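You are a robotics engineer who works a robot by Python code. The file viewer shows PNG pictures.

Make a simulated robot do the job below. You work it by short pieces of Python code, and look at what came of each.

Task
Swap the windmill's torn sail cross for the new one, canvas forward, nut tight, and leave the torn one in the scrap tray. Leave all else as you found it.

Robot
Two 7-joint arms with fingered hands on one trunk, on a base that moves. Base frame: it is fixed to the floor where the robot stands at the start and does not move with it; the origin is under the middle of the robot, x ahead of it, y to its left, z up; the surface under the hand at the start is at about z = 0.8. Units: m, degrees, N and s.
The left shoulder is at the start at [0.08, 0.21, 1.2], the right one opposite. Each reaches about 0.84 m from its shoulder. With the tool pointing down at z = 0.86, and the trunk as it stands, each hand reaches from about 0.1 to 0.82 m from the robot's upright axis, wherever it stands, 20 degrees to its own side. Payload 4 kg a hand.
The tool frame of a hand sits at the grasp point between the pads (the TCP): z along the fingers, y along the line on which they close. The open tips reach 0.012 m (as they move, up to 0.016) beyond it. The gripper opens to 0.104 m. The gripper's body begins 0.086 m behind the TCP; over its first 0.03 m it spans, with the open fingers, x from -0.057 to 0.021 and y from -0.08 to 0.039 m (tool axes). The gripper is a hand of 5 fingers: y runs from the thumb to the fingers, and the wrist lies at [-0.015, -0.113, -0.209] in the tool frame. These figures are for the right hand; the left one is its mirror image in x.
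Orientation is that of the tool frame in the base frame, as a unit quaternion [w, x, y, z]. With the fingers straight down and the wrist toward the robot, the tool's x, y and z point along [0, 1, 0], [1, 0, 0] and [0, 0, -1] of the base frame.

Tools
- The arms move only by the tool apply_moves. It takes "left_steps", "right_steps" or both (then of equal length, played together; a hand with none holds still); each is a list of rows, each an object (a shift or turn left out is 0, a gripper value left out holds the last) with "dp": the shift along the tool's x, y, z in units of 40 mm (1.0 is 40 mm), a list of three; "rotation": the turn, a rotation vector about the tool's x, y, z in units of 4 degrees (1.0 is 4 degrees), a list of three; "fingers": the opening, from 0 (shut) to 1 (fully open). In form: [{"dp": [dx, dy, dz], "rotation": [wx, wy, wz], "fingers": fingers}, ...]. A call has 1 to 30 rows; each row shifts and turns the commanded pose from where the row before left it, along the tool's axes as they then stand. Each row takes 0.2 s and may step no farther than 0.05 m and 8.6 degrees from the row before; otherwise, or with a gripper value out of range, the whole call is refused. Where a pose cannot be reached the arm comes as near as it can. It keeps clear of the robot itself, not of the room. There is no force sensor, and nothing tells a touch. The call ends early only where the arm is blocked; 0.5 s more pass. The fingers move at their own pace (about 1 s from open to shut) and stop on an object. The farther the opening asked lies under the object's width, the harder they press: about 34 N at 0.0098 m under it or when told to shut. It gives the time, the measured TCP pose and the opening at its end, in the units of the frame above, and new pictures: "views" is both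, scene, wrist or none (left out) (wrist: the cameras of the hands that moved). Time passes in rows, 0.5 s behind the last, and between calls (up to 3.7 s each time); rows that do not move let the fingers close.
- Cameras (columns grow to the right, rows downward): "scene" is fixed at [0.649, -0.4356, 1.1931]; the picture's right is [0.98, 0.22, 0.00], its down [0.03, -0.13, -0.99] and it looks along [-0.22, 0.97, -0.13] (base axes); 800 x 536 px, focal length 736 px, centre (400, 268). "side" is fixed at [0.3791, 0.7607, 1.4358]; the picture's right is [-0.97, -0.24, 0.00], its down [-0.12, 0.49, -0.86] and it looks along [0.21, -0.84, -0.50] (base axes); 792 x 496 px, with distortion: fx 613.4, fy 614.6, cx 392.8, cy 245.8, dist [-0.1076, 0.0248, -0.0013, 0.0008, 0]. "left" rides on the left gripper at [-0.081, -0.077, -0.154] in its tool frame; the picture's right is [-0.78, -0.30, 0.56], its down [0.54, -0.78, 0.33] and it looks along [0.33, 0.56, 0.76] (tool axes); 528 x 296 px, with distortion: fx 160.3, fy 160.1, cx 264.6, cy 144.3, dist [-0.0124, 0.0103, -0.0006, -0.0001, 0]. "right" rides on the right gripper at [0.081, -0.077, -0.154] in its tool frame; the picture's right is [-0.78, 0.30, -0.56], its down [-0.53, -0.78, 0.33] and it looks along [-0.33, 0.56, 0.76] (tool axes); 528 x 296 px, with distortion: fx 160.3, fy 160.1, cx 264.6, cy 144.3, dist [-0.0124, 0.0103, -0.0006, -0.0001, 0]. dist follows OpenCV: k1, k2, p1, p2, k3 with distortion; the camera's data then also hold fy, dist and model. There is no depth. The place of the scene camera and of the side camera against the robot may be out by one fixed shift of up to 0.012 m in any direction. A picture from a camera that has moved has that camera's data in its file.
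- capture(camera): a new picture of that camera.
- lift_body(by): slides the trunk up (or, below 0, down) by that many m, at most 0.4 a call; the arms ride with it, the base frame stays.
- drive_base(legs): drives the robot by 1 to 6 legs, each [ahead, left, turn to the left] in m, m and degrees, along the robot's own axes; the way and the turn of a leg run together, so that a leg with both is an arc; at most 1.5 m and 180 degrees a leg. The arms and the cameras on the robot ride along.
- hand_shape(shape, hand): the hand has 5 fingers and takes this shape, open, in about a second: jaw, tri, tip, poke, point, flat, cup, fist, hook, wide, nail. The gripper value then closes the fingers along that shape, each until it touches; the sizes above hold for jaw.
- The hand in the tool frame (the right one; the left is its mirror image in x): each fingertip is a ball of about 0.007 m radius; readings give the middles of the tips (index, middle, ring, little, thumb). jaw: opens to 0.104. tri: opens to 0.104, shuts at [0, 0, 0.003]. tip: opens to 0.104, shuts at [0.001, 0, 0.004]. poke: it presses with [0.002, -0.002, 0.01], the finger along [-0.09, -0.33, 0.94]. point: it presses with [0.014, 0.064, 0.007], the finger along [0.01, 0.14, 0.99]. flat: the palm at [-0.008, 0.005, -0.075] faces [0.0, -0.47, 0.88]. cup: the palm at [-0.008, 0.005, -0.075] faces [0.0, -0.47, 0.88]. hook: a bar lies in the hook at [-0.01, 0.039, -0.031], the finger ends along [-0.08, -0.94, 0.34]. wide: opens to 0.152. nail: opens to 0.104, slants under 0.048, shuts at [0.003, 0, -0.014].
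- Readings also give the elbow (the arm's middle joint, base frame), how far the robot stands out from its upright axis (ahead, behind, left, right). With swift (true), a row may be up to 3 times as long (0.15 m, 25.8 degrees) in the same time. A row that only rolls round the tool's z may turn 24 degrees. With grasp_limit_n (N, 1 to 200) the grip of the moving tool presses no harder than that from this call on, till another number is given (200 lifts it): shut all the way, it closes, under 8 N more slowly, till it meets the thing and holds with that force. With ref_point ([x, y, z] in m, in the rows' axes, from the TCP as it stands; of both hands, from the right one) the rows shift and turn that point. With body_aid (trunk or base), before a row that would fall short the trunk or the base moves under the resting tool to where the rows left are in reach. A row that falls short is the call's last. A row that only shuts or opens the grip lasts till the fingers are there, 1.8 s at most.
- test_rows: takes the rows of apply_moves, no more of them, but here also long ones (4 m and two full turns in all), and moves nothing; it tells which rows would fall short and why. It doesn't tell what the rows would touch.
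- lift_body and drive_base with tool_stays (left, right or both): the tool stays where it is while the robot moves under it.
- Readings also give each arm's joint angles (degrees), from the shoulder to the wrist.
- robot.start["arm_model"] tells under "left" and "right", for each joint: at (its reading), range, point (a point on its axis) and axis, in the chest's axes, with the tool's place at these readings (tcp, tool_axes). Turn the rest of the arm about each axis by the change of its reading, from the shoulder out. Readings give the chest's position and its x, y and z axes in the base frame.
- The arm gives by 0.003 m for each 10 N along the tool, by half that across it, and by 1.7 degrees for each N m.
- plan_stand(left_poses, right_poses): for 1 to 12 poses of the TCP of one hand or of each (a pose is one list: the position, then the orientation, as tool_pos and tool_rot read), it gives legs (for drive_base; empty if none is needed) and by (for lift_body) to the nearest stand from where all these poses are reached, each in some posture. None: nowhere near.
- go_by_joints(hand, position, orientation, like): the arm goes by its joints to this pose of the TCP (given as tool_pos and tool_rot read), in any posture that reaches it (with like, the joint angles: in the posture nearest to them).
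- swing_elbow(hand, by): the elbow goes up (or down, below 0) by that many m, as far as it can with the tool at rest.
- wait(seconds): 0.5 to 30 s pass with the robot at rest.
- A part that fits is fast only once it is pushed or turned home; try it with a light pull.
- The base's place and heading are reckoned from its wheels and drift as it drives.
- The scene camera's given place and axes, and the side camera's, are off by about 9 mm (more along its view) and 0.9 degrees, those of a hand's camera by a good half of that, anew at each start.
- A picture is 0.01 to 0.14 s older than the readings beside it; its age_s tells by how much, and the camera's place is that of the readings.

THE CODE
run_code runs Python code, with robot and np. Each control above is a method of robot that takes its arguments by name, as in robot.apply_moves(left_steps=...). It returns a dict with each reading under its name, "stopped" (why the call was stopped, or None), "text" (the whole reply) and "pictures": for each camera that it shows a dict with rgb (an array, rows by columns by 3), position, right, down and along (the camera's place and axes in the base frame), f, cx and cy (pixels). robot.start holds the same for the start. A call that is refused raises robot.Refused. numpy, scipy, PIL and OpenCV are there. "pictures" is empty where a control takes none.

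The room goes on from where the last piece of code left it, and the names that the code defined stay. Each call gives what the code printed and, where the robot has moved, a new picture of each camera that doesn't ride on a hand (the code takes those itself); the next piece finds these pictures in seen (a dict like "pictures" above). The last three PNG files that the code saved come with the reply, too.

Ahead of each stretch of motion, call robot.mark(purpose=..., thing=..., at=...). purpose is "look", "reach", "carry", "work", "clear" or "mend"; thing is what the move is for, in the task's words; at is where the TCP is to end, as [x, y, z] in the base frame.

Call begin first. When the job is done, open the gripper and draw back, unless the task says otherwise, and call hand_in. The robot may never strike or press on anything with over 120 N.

Request:
begin()

```text
The code runs in /workdir/runs/start0.
time: 0.0
left_tool_pos: [0.4383, 0.4173, 1.0913]
left_tool_rot: [0.0, 0.707, 0.707, -0.001]
left_gripper_width: 0.1038
left_shape: jaw
left_fingertips: [[-0.0059, 0.0587, 0.0034], [0.0113, 0.0596, 0.0039], [0.0277, 0.0596, 0.0001], [0.0432, 0.0572, -0.0188], [0.0005, -0.0593, 0.0021]]
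left_joint angles: [60.8, 59.1, -22.8, 102.9, 49.9, -115.4, -3.3]
left_elbow: [0.1919, 0.4303, 1.0314]
right_tool_pos: [0.5373, -0.0148, 1.1665]
right_tool_rot: [0.0, 0.707, 0.708, -0.001]
right_gripper_width: 0.1036
right_shape: jaw
right_fingertips: [[0.0052, 0.0581, 0.0033], [-0.0112, 0.0594, 0.0042], [-0.0277, 0.0594, -0.0011], [-0.0436, 0.0569, -0.0195], [-0.0005, -0.0591, 0.0026]]
right_joint angles: [-39.2, 74.8, 16.0, 82.8, -37.1, -115.5, 1.5]
right_elbow: [0.2962, -0.027, 1.1044]
trunk travel left (down, up): [-0.575, 0.265]
robot x, y, heading: [-0.0, -0.0001, 0.1]
stands out: [0.614, 0.27, 0.502, 0.299]
chest position: [0.0031, 0.0008, 1.2002]
chest axes: [[1.0, 0.0, -0.0026], [0.0, 1.0, -0.0016], [0.0026, 0.0016, 1.0]]
at 0 s; pictures: scene, side
```

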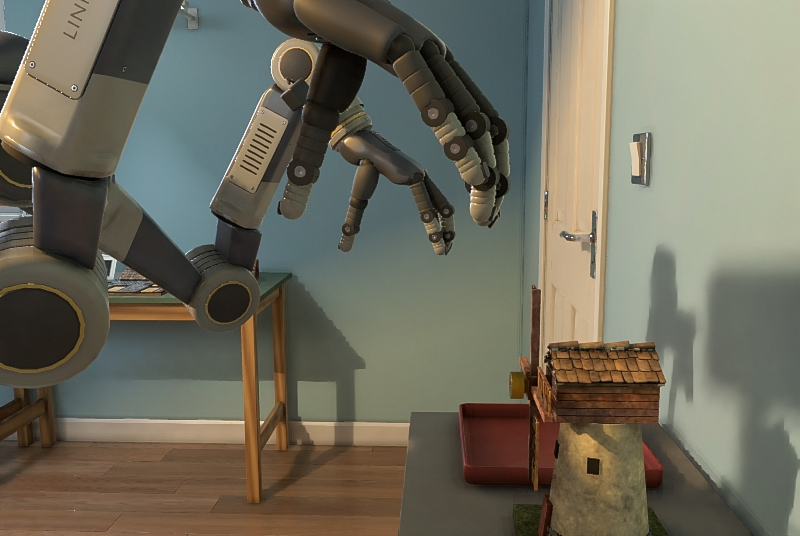

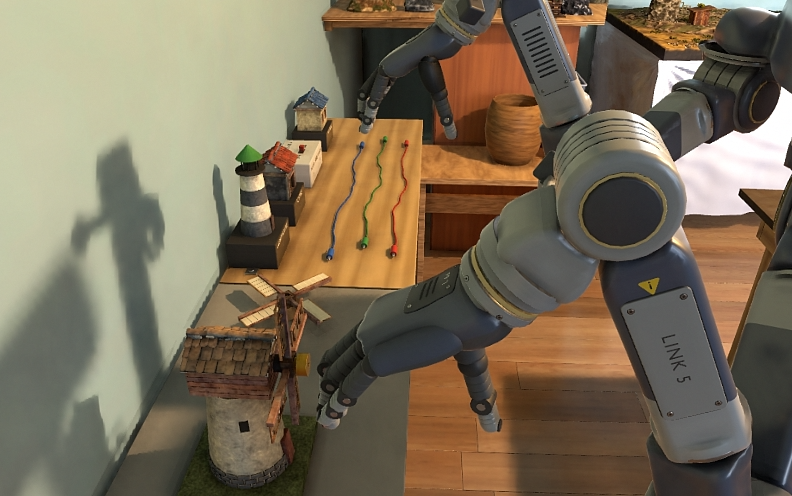

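```python
import numpy as np, cv2
from PIL import Image
print(robot.start.keys())
print(robot.start['arm_model'])
P={}
for c in ['scene','side','left','right']:
    r=robot.capture(camera=c)
    p=r['pictures'][c]; P[c]=p
    print(c,{k:v for k,v in p.items() if k!='rgb'})
def save(p,name,scale=1,box=None):
    im=Image.fromarray(p['rgb'] if isinstance(p,dict) else p)
    if box: im=im.crop(box)
    im=im.resize((int(im.width*scale),int(im.height*scale)),Image.LANCZOS); im.save(name)
save(P['left'],'l.png',2.5); save(P['right'],'r.png',2.5); save(P['side'],'s.png',4,(150,240,400,496))
```

```text
dict_keys(['stopped', 'text', 'time', 'left_tool_pos', 'left_tool_rot', 'left_gripper_width', 'left_shape', 'left_fingertips', 'left_joint angles', 'left_elbow', 'right_tool_pos', 'right_tool_rot', 'right_gripper_width', 'right_shape', 'right_fingertips', 'right_joint angles', 'right_elbow', 'trunk travel left (down, up)', 'robot x, y, heading', 'stands out', 'chest position', 'chest axes', 'pictures', 'arm_model'])
{'left': {'at': [60.78, 59.11, -22.77, 102.87, 49.95, -115.43, -3.33], 'range': [[-107.0, 107.0], [-66.0, 124.0], [-147.0, 147.0], [2.0, 147.0], [-164.0, 164.0], [-115.0, 115.0], [-172.0, 172.0]], 'point': [[0.0767, 0.2079, 0.0706], [0.0769, 0.208, 0.0006], [0.1147, 0.2755, -0.0454], [0.1916, 0.4285, -0.1686], [0.225, 0.4177, -0.077], [0.3186, 0.428, 0.104], [0.3609, 0.4281, 0.0482]], 'axis': [[-0.0026, -0.0016, 1.0], [0.8728, -0.4881, 0.0014], [-0.4202, -0.7498, 0.5112], [0.7086, -0.623, -0.3314], [-0.459, -0.0503, -0.887], [0.0458, -0.9984, 0.033], [-0.6042, -0.0014, 0.7968]], 'slides': [False, False, False, False, False, False, False], 'tcp': [0.4327, 0.4134, -0.105], 'tool_axes': [[0.0005, 1.0, 0.0021], [1.0, -0.0005, 0.003], [0.003, 0.0021, -1.0]]}, 'right': {'at':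 [-39.21, 74.76, 15.96, 82.78, -37.12, -115.47, 1.49], 'range': [[-107.0, 107.0], [-66.0, 124.0], [-147.0, 147.0], [2.0, 147.0], [-164.0, 164.0], [-115.0, 115.0], [-172.0, 172.0]], 'point': [[0.0767, -0.2121, 0.07], [0.0769, -0.212, 0.0], [0.1443, -0.157, -0.0234], [0.2941, -0.0278, -0.0966], [0.3241, -0.0379, -0.0038], [0.4177, -0.0333, 0.1774], [0.46, -0.0333, 0.1217]], 'axis': [[0.0026, 0.0016, -1.0], [0.6321, -0.7749, 0.0004], [0.7483, 0.6103, -0.2599], [0.5524, -0.7902, -0.2652], [0.4584, 0.0223, 0.8884], [0.0204, -0.9997, 0.0146], [0.605, 0.0007, -0.7962]], 'slides': [False, False, False, False, False, False, False], 'tcp': [0.532, -0.0181, -0.0313], 'tool_axes': [[0.0003, 1.0, 0.0012], [1.0, -0.0003, 0.004], [0.004, 0.0012, -1.0]]}}
scene {'position': array([ 0.649 , -0.4356,  1.1931]), 'right': array([0.9752, 0.2214, 0.    ]), 'down': array([ 0.029 , -0.1279, -0.9914]), 'along': array([-0.2195,  0.9668, -0.1312]), 'f': 736.3, 'cx': 400.0, 'cy': 268.0, 'age_s': 0.089}
side {'position': array([0.3791, 0.7607, 1.4358]), 'right': array([-0.9708, -0.2398,  0.    ]), 'down': array([-0.1207,  0.4886, -0.8641]), 'along': array([ 0.2072, -0.8389, -0.5033]), 'f': 613.4, 'cx': 392.8, 'cy': 245.8, 'fy': 614.6, 'dist': array([-0.1076,  0.0248, -0.0013,  0.0008,  0.    ]), 'model': 'radial', 'age_s': 0.094}
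left {'position': array([0.3611, 0.3353, 1.246 ]), 'right': array([-0.298 , -0.7756, -0.5565]), 'down': array([-0.7769,  0.5357, -0.3307]), 'along': array([ 0.5546,  0.3338, -0.7622]), 'f': 160.3, 'cx': 264.6, 'cy': 144.3, 'fy': 160.1, 'dist': array([-0.0124,  0.0103, -0.0006, -0.0001,  0.    ]), 'model': 'radial', 'age_s': 0.075}
right {'position': array([0.4596, 0.0682, 1.3206]), 'right': array([ 0.2964, -0.7749,  0.5583]), 'down': array([-0.7777, -0.5351, -0.3299]), 'along': array([ 0.5544, -0.3364, -0.7612]), 'f': 160.3, 'cx': 264.6, 'cy': 144.3, 'fy': 160.1, 'dist': array([-0.0124,  0.0103, -0.0006, -0.0001,  0.    ]), 'model': 'radial', 'age_s': 0.082}
at 0 s; pictures: l.png, r.png, s.png
```

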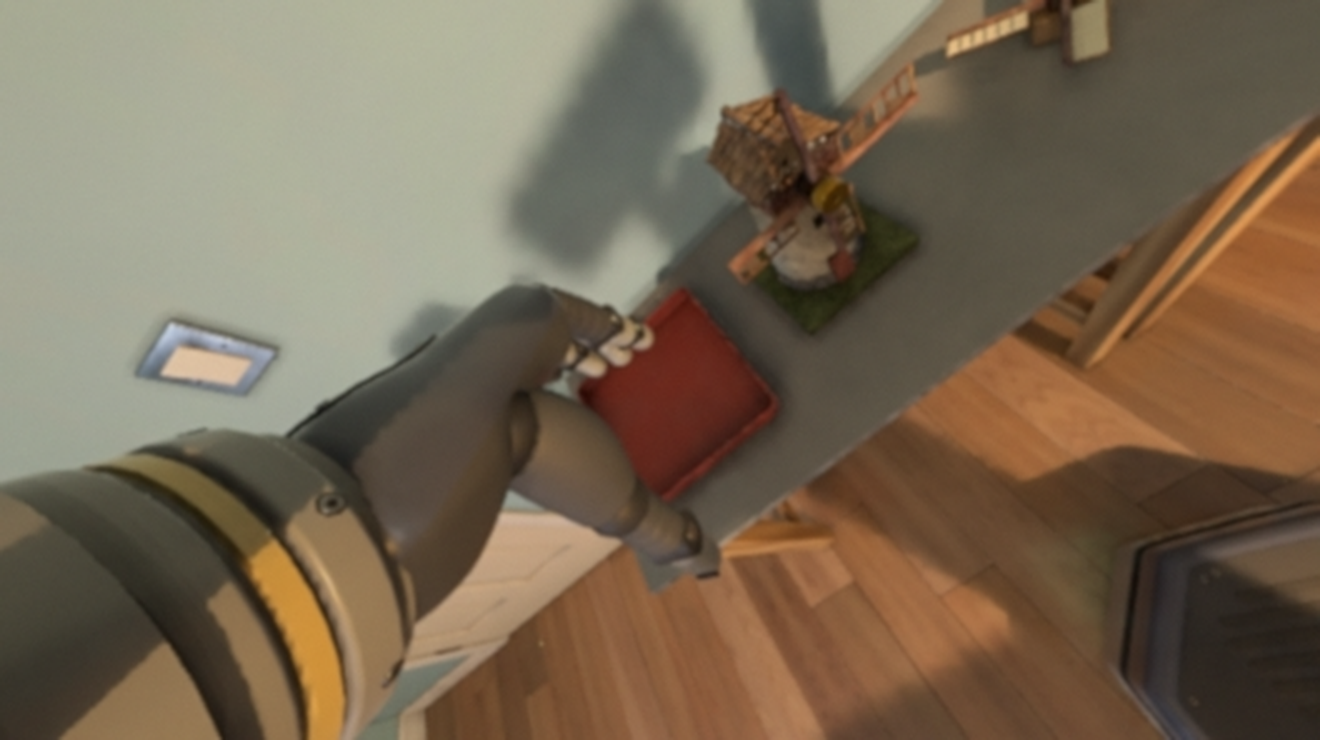

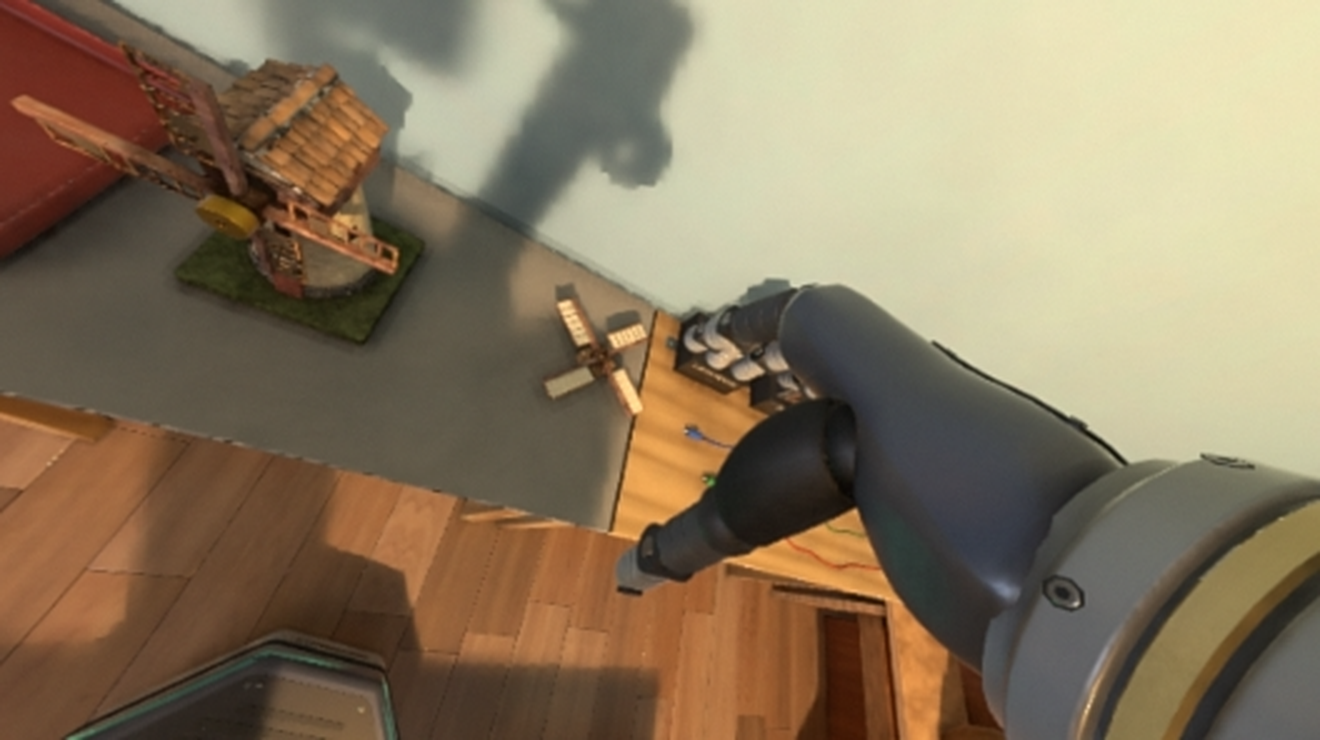

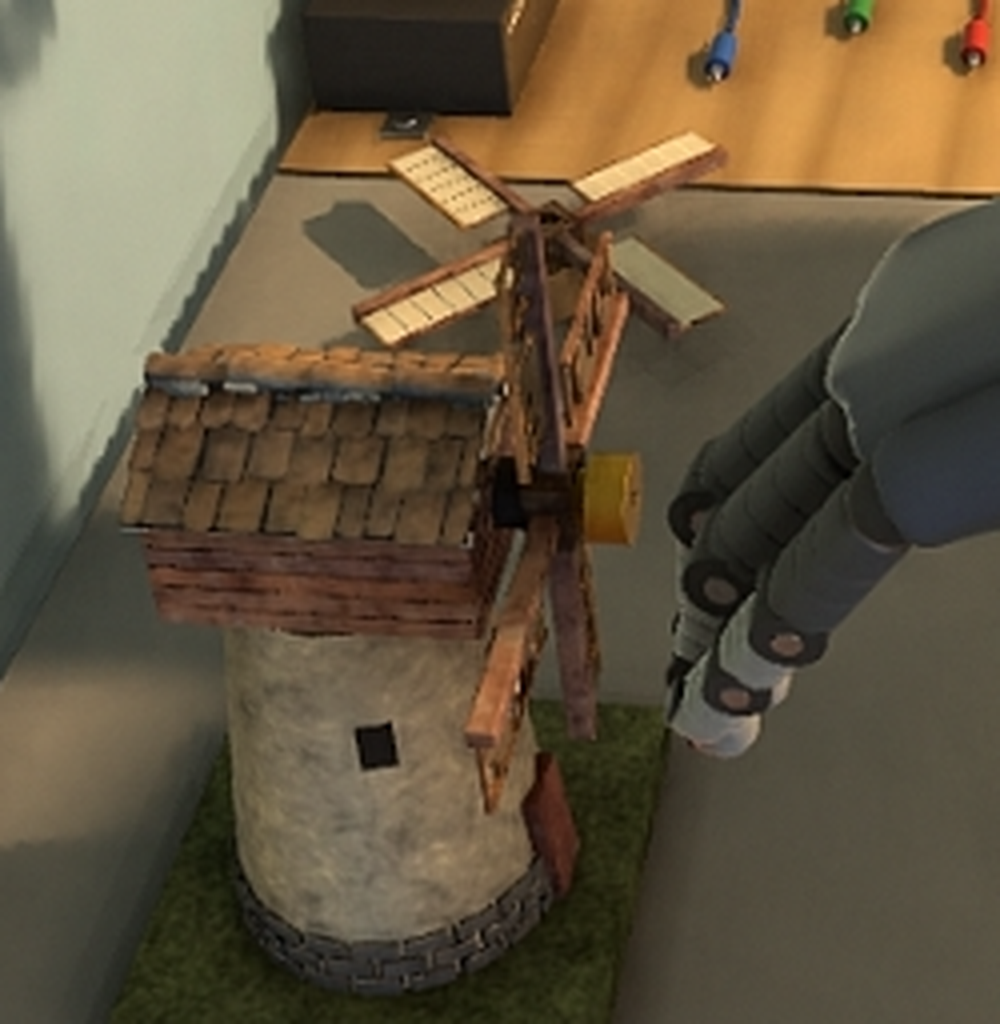

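```python
save(P['scene'],'a.png',4,(450,270,700,536)); save(P['right'],'r.png',8,(0,0,180,150)); save(P['right'],'r2.png',12,(205,100,285,180))
```

```text
at 0 s; pictures: a.png, r.png, r2.png
```

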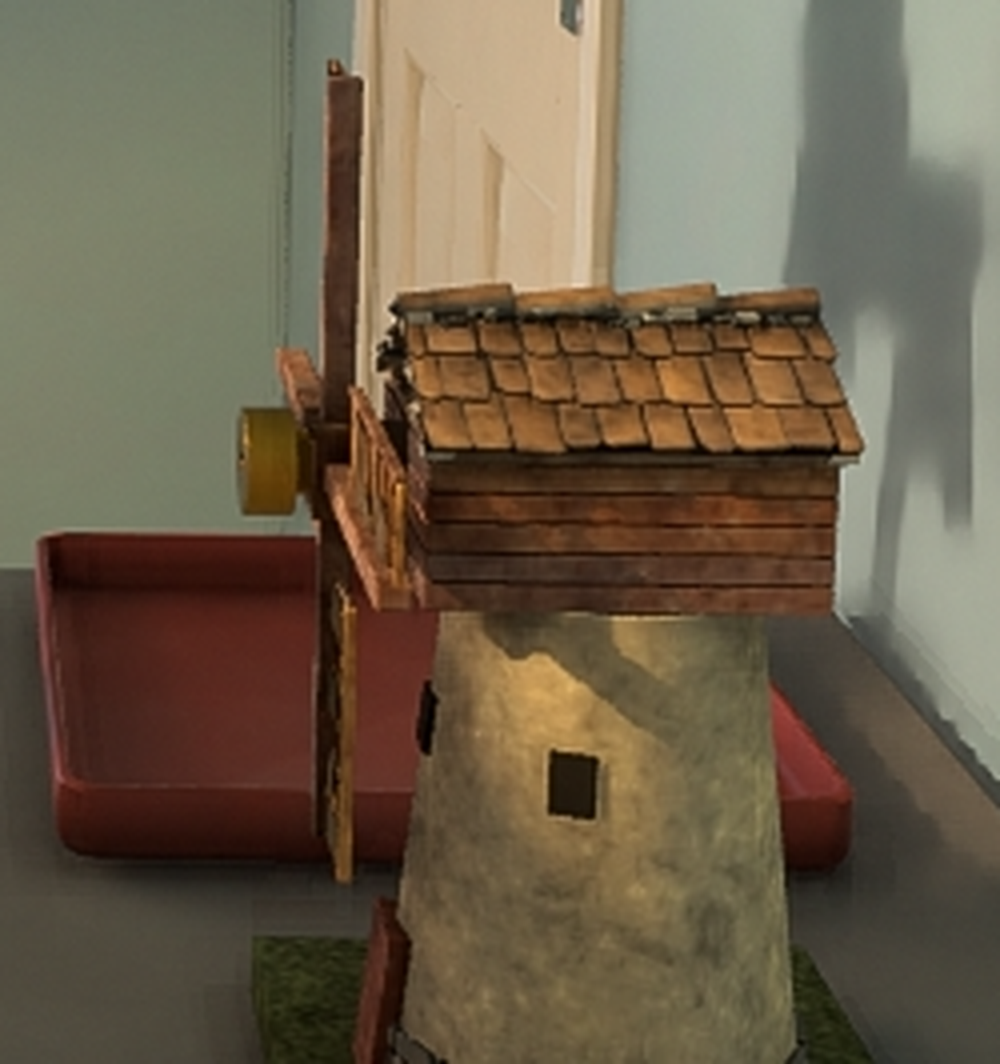

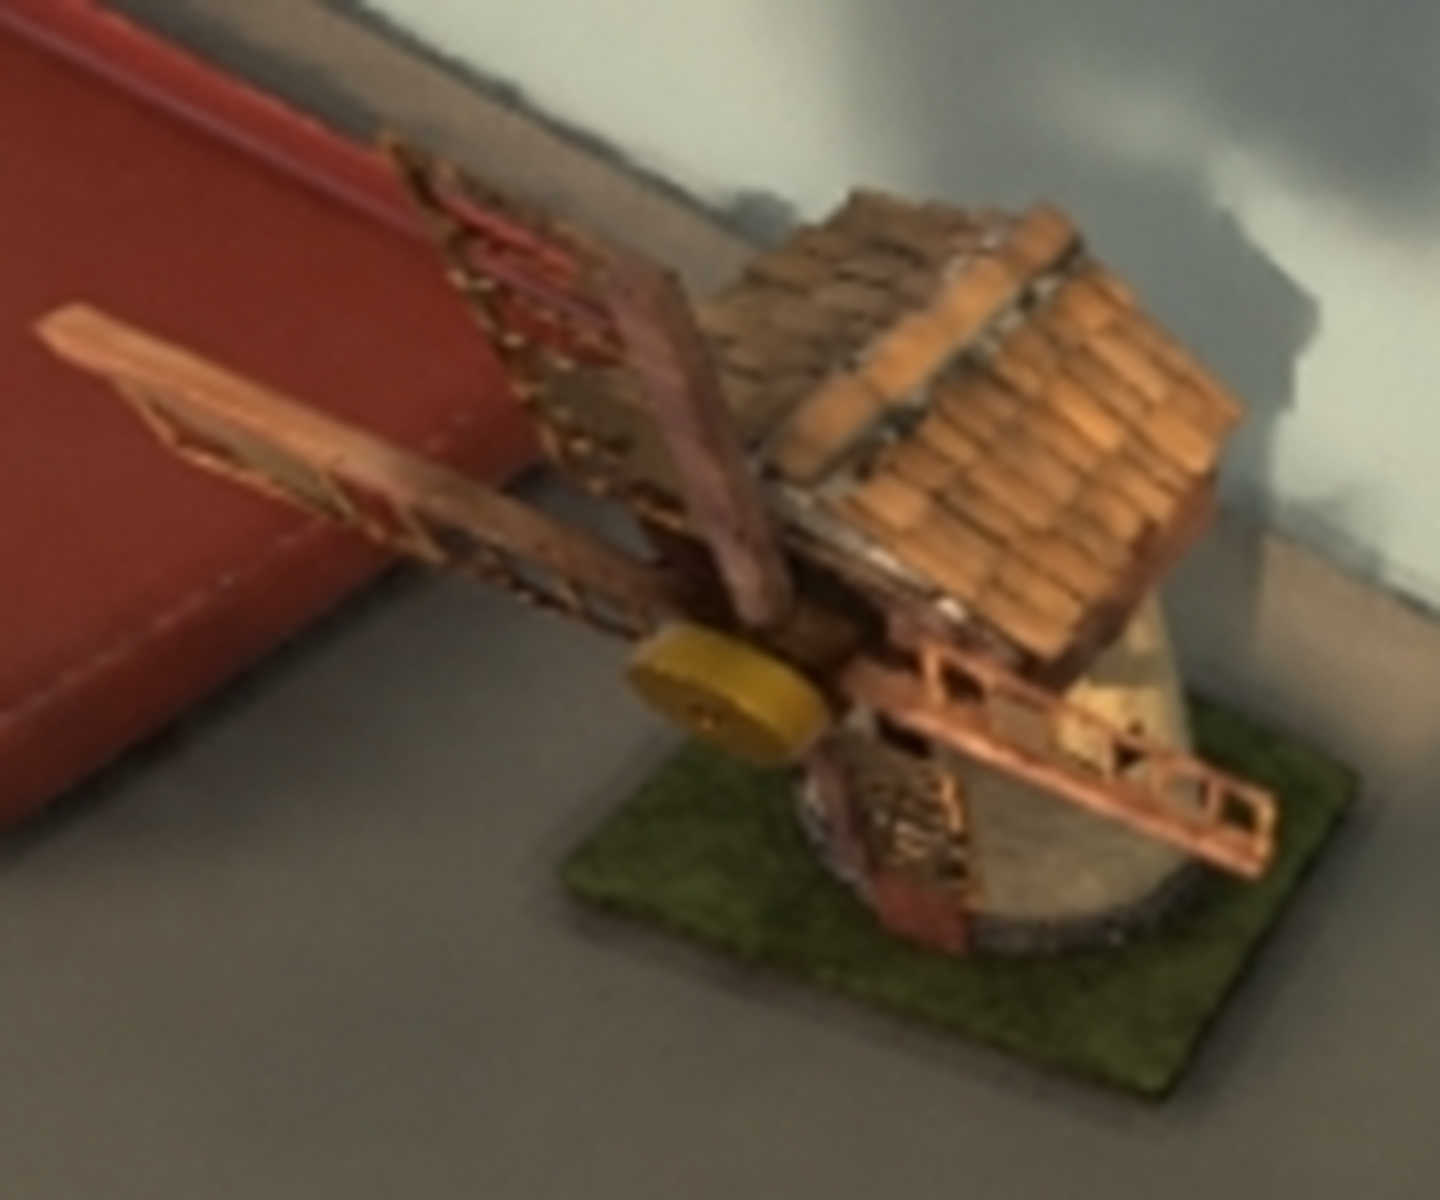

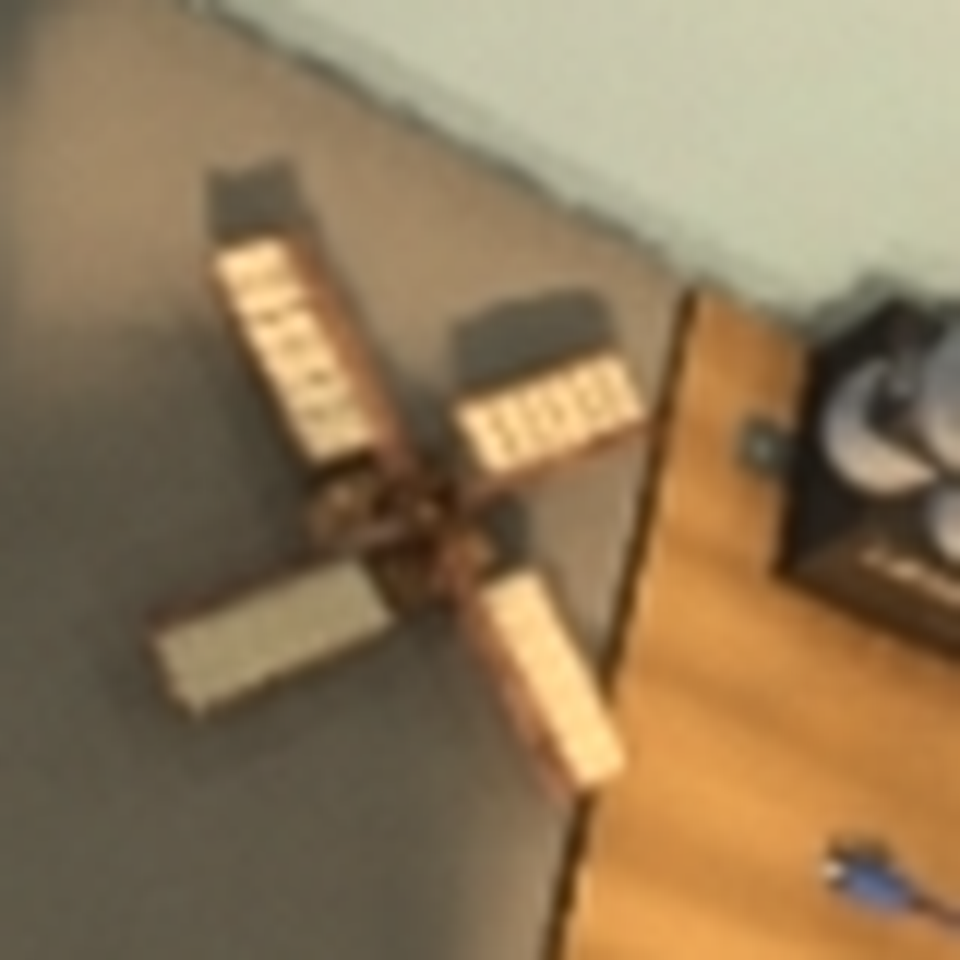

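```python
from scipy.spatial.transform import Rotation as Rot
from scipy.optimize import least_squares
def K(p): return np.array([[p['f'],0,p['cx']],[0,p.get('fy',p['f']),p['cy']],[0,0,1.]])
def D(p): return np.array(p.get('dist',np.zeros(5)),float)
def Rc(p):
    M=np.array([p['right'],p['down'],p['along']],float); u,s,v=np.linalg.svd(M); return u@v
def ray(p,uv):
    n=cv2.undistortPoints(np.array([[uv]],float),K(p),D(p))[0,0]
    d=Rc(p).T@np.array([n[0],n[1],1]); return np.array(p['position'],float),d/np.linalg.norm(d)
def proj(p,X):
    X=np.atleast_2d(np.array(X,float)); c=(X-p['position'])@Rc(p).T
    o=cv2.projectPoints(c,np.zeros(3),np.zeros(3),K(p),D(p))[0][:,0]
    return o if len(o)>1 else o[0]
def tri(obs):
    A=np.zeros((3,3));b=np.zeros(3)
    for p,uv in obs:
        o,d=ray(p,uv);M=np.eye(3)-np.outer(d,d);A+=M;b+=M@o
    X=np.linalg.solve(A,b)
    return X.round(4),[np.round(proj(p,X)-uv,1).tolist() for p,uv in obs]
def onz(p,uv,z):
    o,d=ray(p,uv);return o+d*(z-o[2])/d[2]
def onx(p,uv,x):
    o,d=ray(p,uv);return o+d*(x-o[0])/d[0]
sc,sd,L,R=P['scene'],P['side'],P['left'],P['right']
print('nut face',tri([(sc,(450+243/4,270+462/4)),(sd,(150+633/4,240+497/4)),(R,(708/8,716/8)),(L,(835/2.5,196/2.5))]))
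print('nut face',tri([(sc,(450+243/4,270+462/4)),(sd,(150+633/4,240+497/4))]))
print('nut face',tri([(R,(708/8,716/8)),(L,(835/2.5,196/2.5))]))
print('new hub',tri([(sd,(150+553/4,240+215/4)),(R,(205+420/12,100+510/12))]))
print('grass corner FL',tri([(sc,(450+253/4,270+938/4)),(R,(555/8,875/8)),(L,(812/2.5,335/2.5))]))
print('grass corner FR',tri([(sd,(150+668/4,240+705/4)),(R,(1160/8,1095/8)),(L,(920/2.5,238/2.5))]))
save(P['left'],'l.png',8,(270,0,460,150)); save(P['side'],'s.png',10,(230,265,340,340))
```

```text
nut face (array([0.5976, 0.2661, 0.9759]), [[-2.9, 9.7], [2.2, -4.3], [-4.0, -4.0], [-1.4, -1.0]])
nut face (array([0.5972, 0.279 , 0.9813]), [[-2.1, 0.6], [-1.9, -0.5]])
nut face (array([0.5988, 0.2633, 0.9682]), [[0.0, -0.6], [0.5, 0.2]])
new hub (array([ 0.7695, -0.0577,  0.8195]), [[1.0, 0.6], [0.3, -0.5]])
grass corner FL (array([0.5922, 0.3371, 0.822 ]), [[-7.9, 7.1], [-3.9, -1.9], [-1.5, -3.3]])
grass corner FR (array([0.6267, 0.1887, 0.7988]), [[2.3, 1.5], [0.4, -0.5], [-0.3, -0.7]])
at 0 s; pictures: l.png, s.png
```

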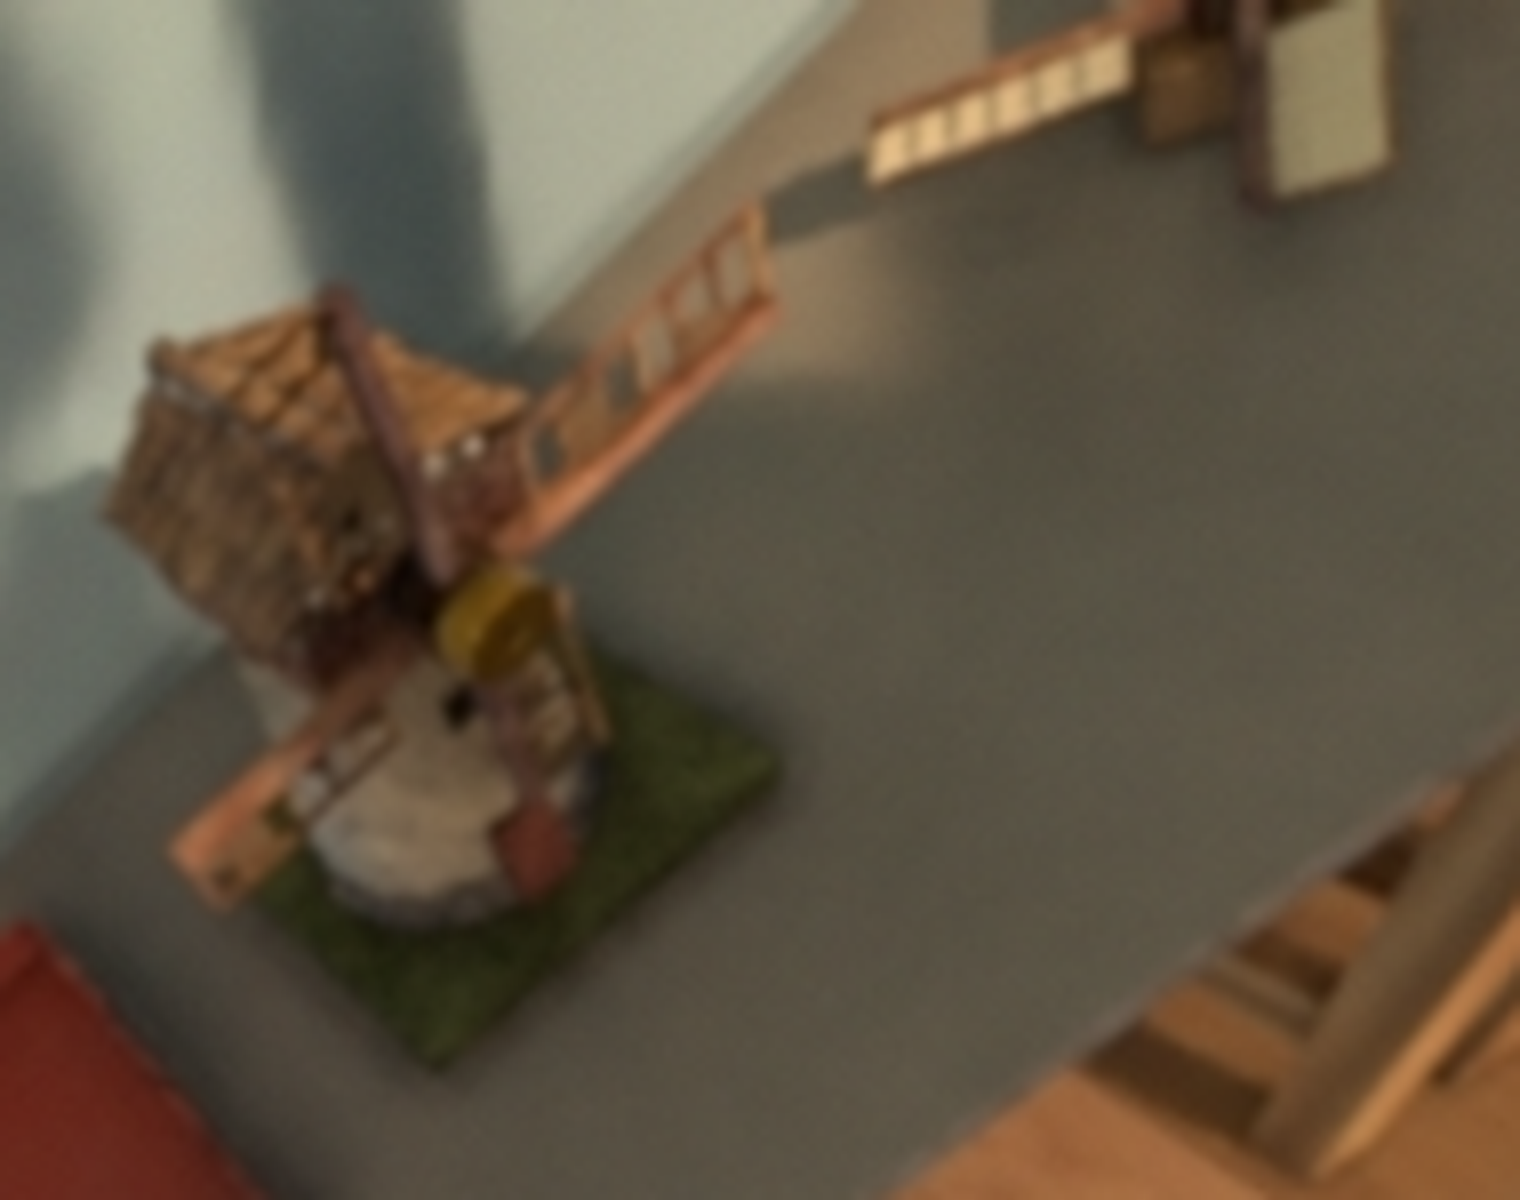

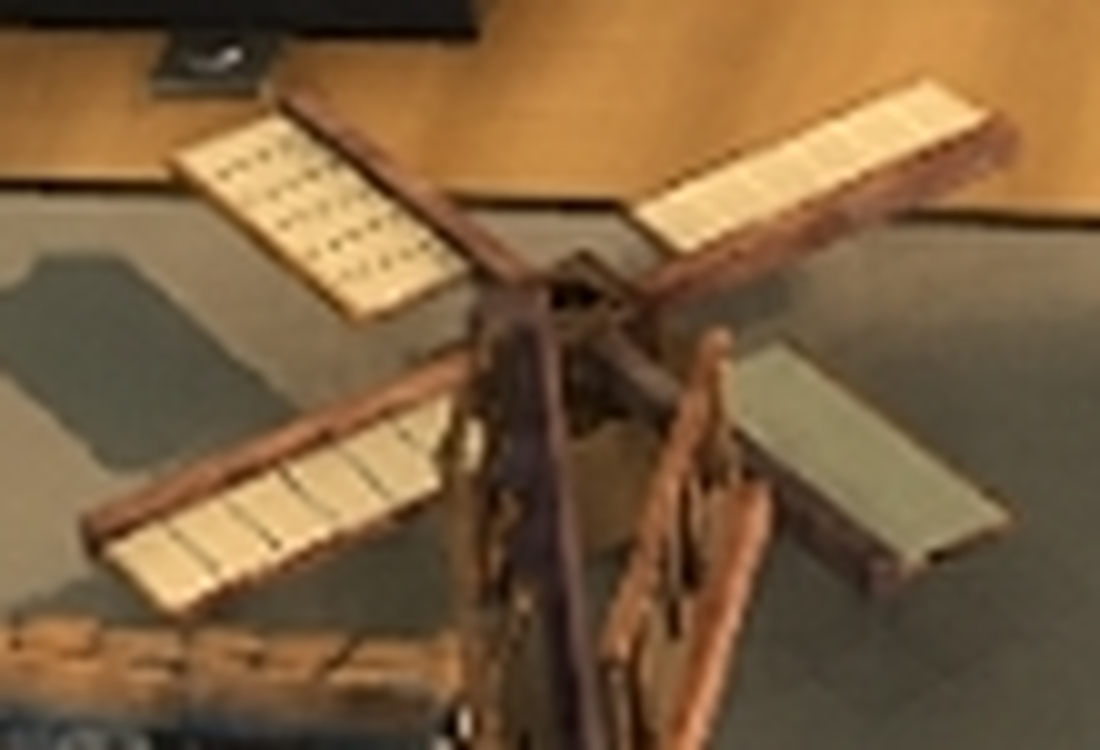

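```python
from PIL import ImageDraw
S=robot.start
def q2R(q): return Rot.from_quat([q[1],q[2],q[3],q[0]]).as_matrix()
def R2q(M):
    q=Rot.from_matrix(M).as_quat(); return [float(q[3]),float(q[0]),float(q[1]),float(q[2])]
def tips(s,h):
    return np.array(s[h+'_tool_pos'])+np.array(s[h+'_fingertips'])@q2R(s[h+'_tool_rot']).T
def crop(p,box,scale,pts=None,rad=None,lines=None,gain=1.0,gamma=1.0):
    a=p['rgb']
    if gain!=1 or gamma!=1: a=(255*np.clip(gain*(a/255.)**gamma,0,1)).astype(np.uint8)
    im=Image.fromarray(a).crop(box); im=im.resize((im.width*scale,im.height*scale),Image.BICUBIC)
    d=ImageDraw.Draw(im)
    f=lambda uv:((uv[0]-box[0]+.5)*scale,(uv[1]-box[1]+.5)*scale)
    st=10 if scale>=5 else 20
    for u in range((box[0]//st+1)*st,box[2],st):
        x=f((u,0))[0]; d.line([x,0,x,6],fill='cyan'); d.text((x-8,7),str(u),fill='cyan')
    for v in range((box[1]//st+1)*st,box[3],st):
        y=f((0,v))[1]; d.line([0,y,6,y],fill='cyan'); d.text((8,y-5),str(v),fill='cyan')
    if pts is not None:
        for X in np.atleast_2d(pts):
            x,y=f(proj(p,X)); r=2 if rad is None else rad*p['f']/((X-p['position'])@p['along'])*scale
            d.ellipse([x-r,y-r,x+r,y+r],outline='lime')
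    if lines is not None:
        for ln in lines:
            d.line([f(u) for u in proj(p,np.array(ln))],fill='lime')
    return im
def cat(ims,name):
    W=sum(i.width for i in ims);H=max(i.height for i in ims);o=Image.new('RGB',(W,H));x=0
    for i in ims:o.paste(i,(x,0));x+=i.width
    o.save(name)
T=np.vstack([tips(S,'left'),tips(S,'right')])
crop(sc,(260,150,520,270),6,T,.007).save('a.png')
cat([crop(sd,(340,80,480,160),6,T,.007),crop(sd,(305,380,365,445),6,T,.007),crop(sd,(460,380,520,445),6,T,.007)],'b.png')
cat([crop(L,(215,110,305,245),7,T[:5],.007),crop(R,(235,110,325,245),7,T[5:],.007)],'c.png')
```

```text
at 0 s; pictures: a.png, b.png, c.png
```

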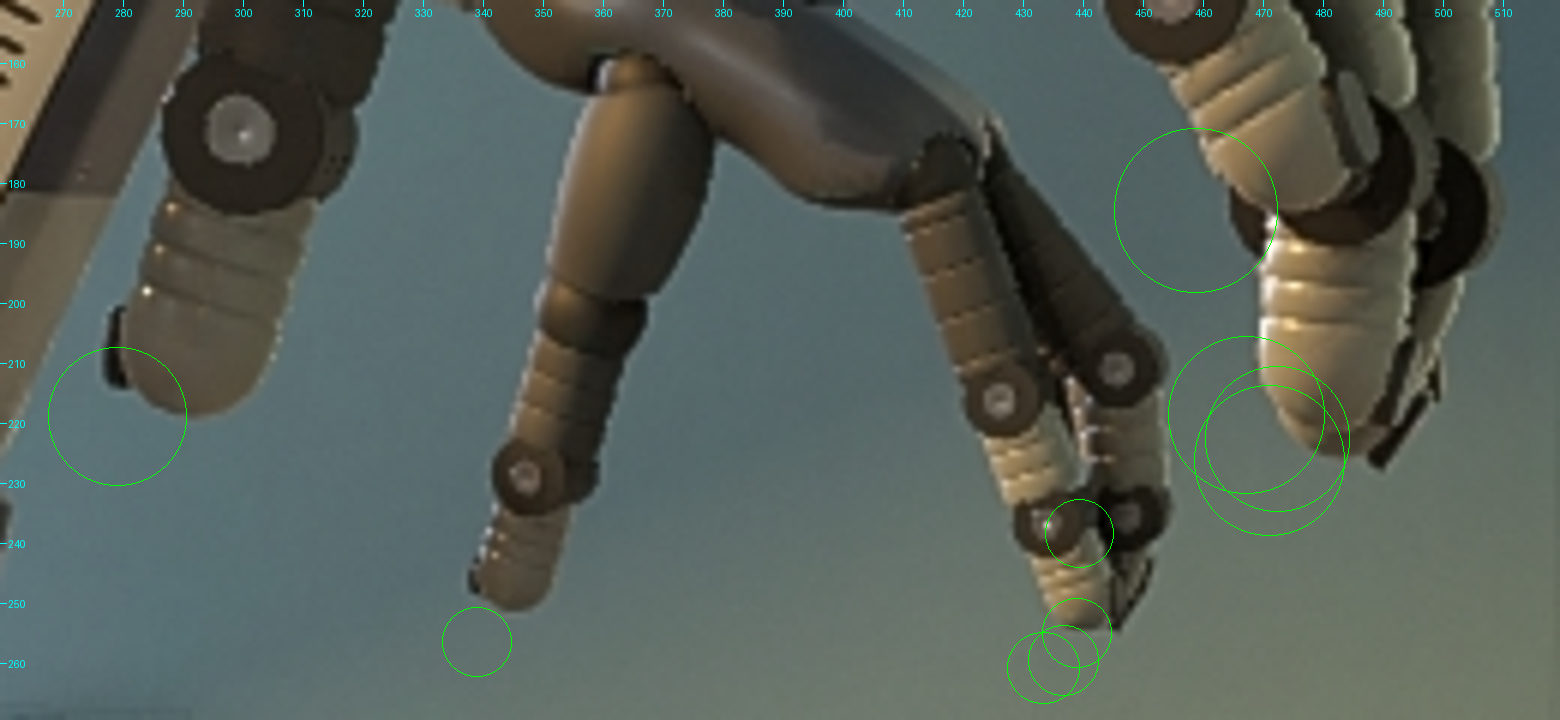

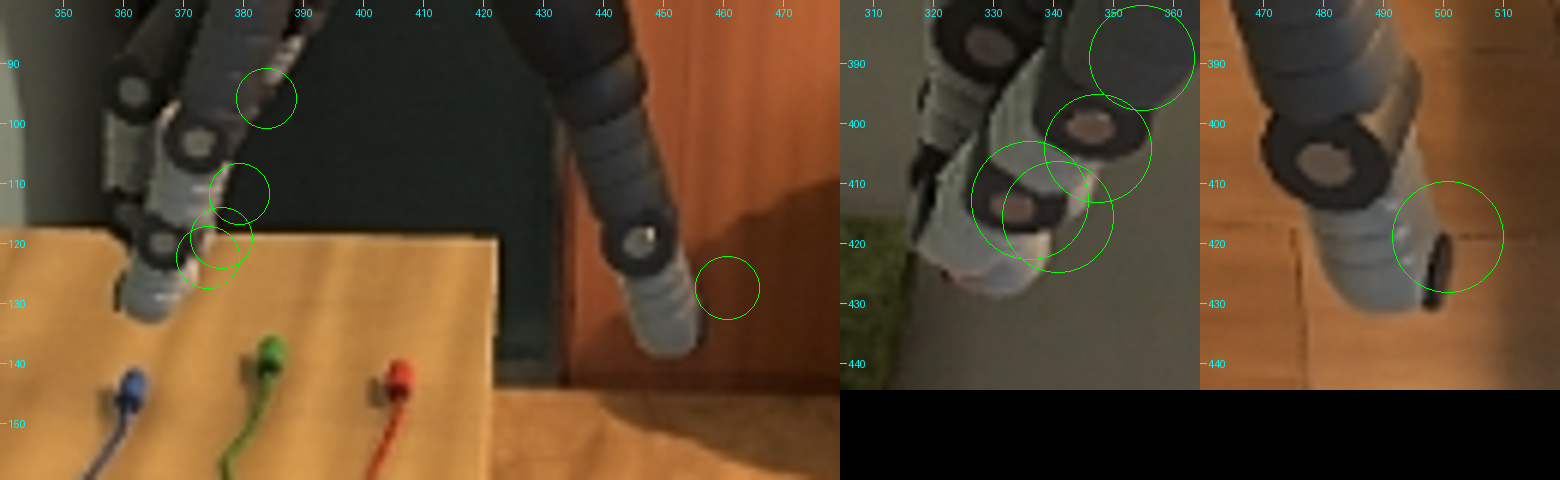

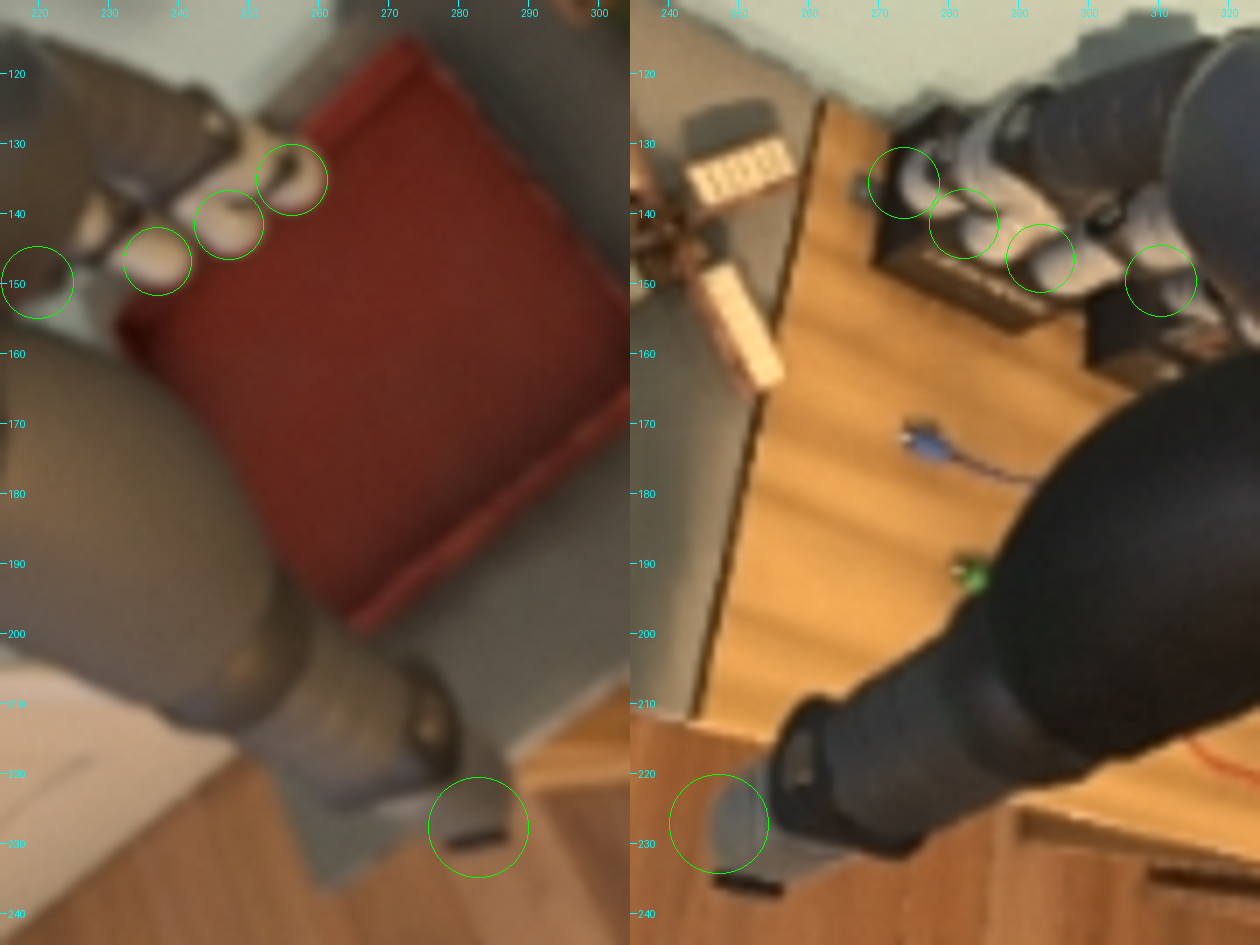

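```python
crop(sc,(500,278,680,500),6,gamma=.8).save('a.png')
crop(sd,(170,265,340,460),7,gamma=.8).save('b.png')
crop(R,(0,10,180,150),8,gamma=.8).save('c.png')
```

```text
at 0 s; pictures: a.png, b.png, c.png
```

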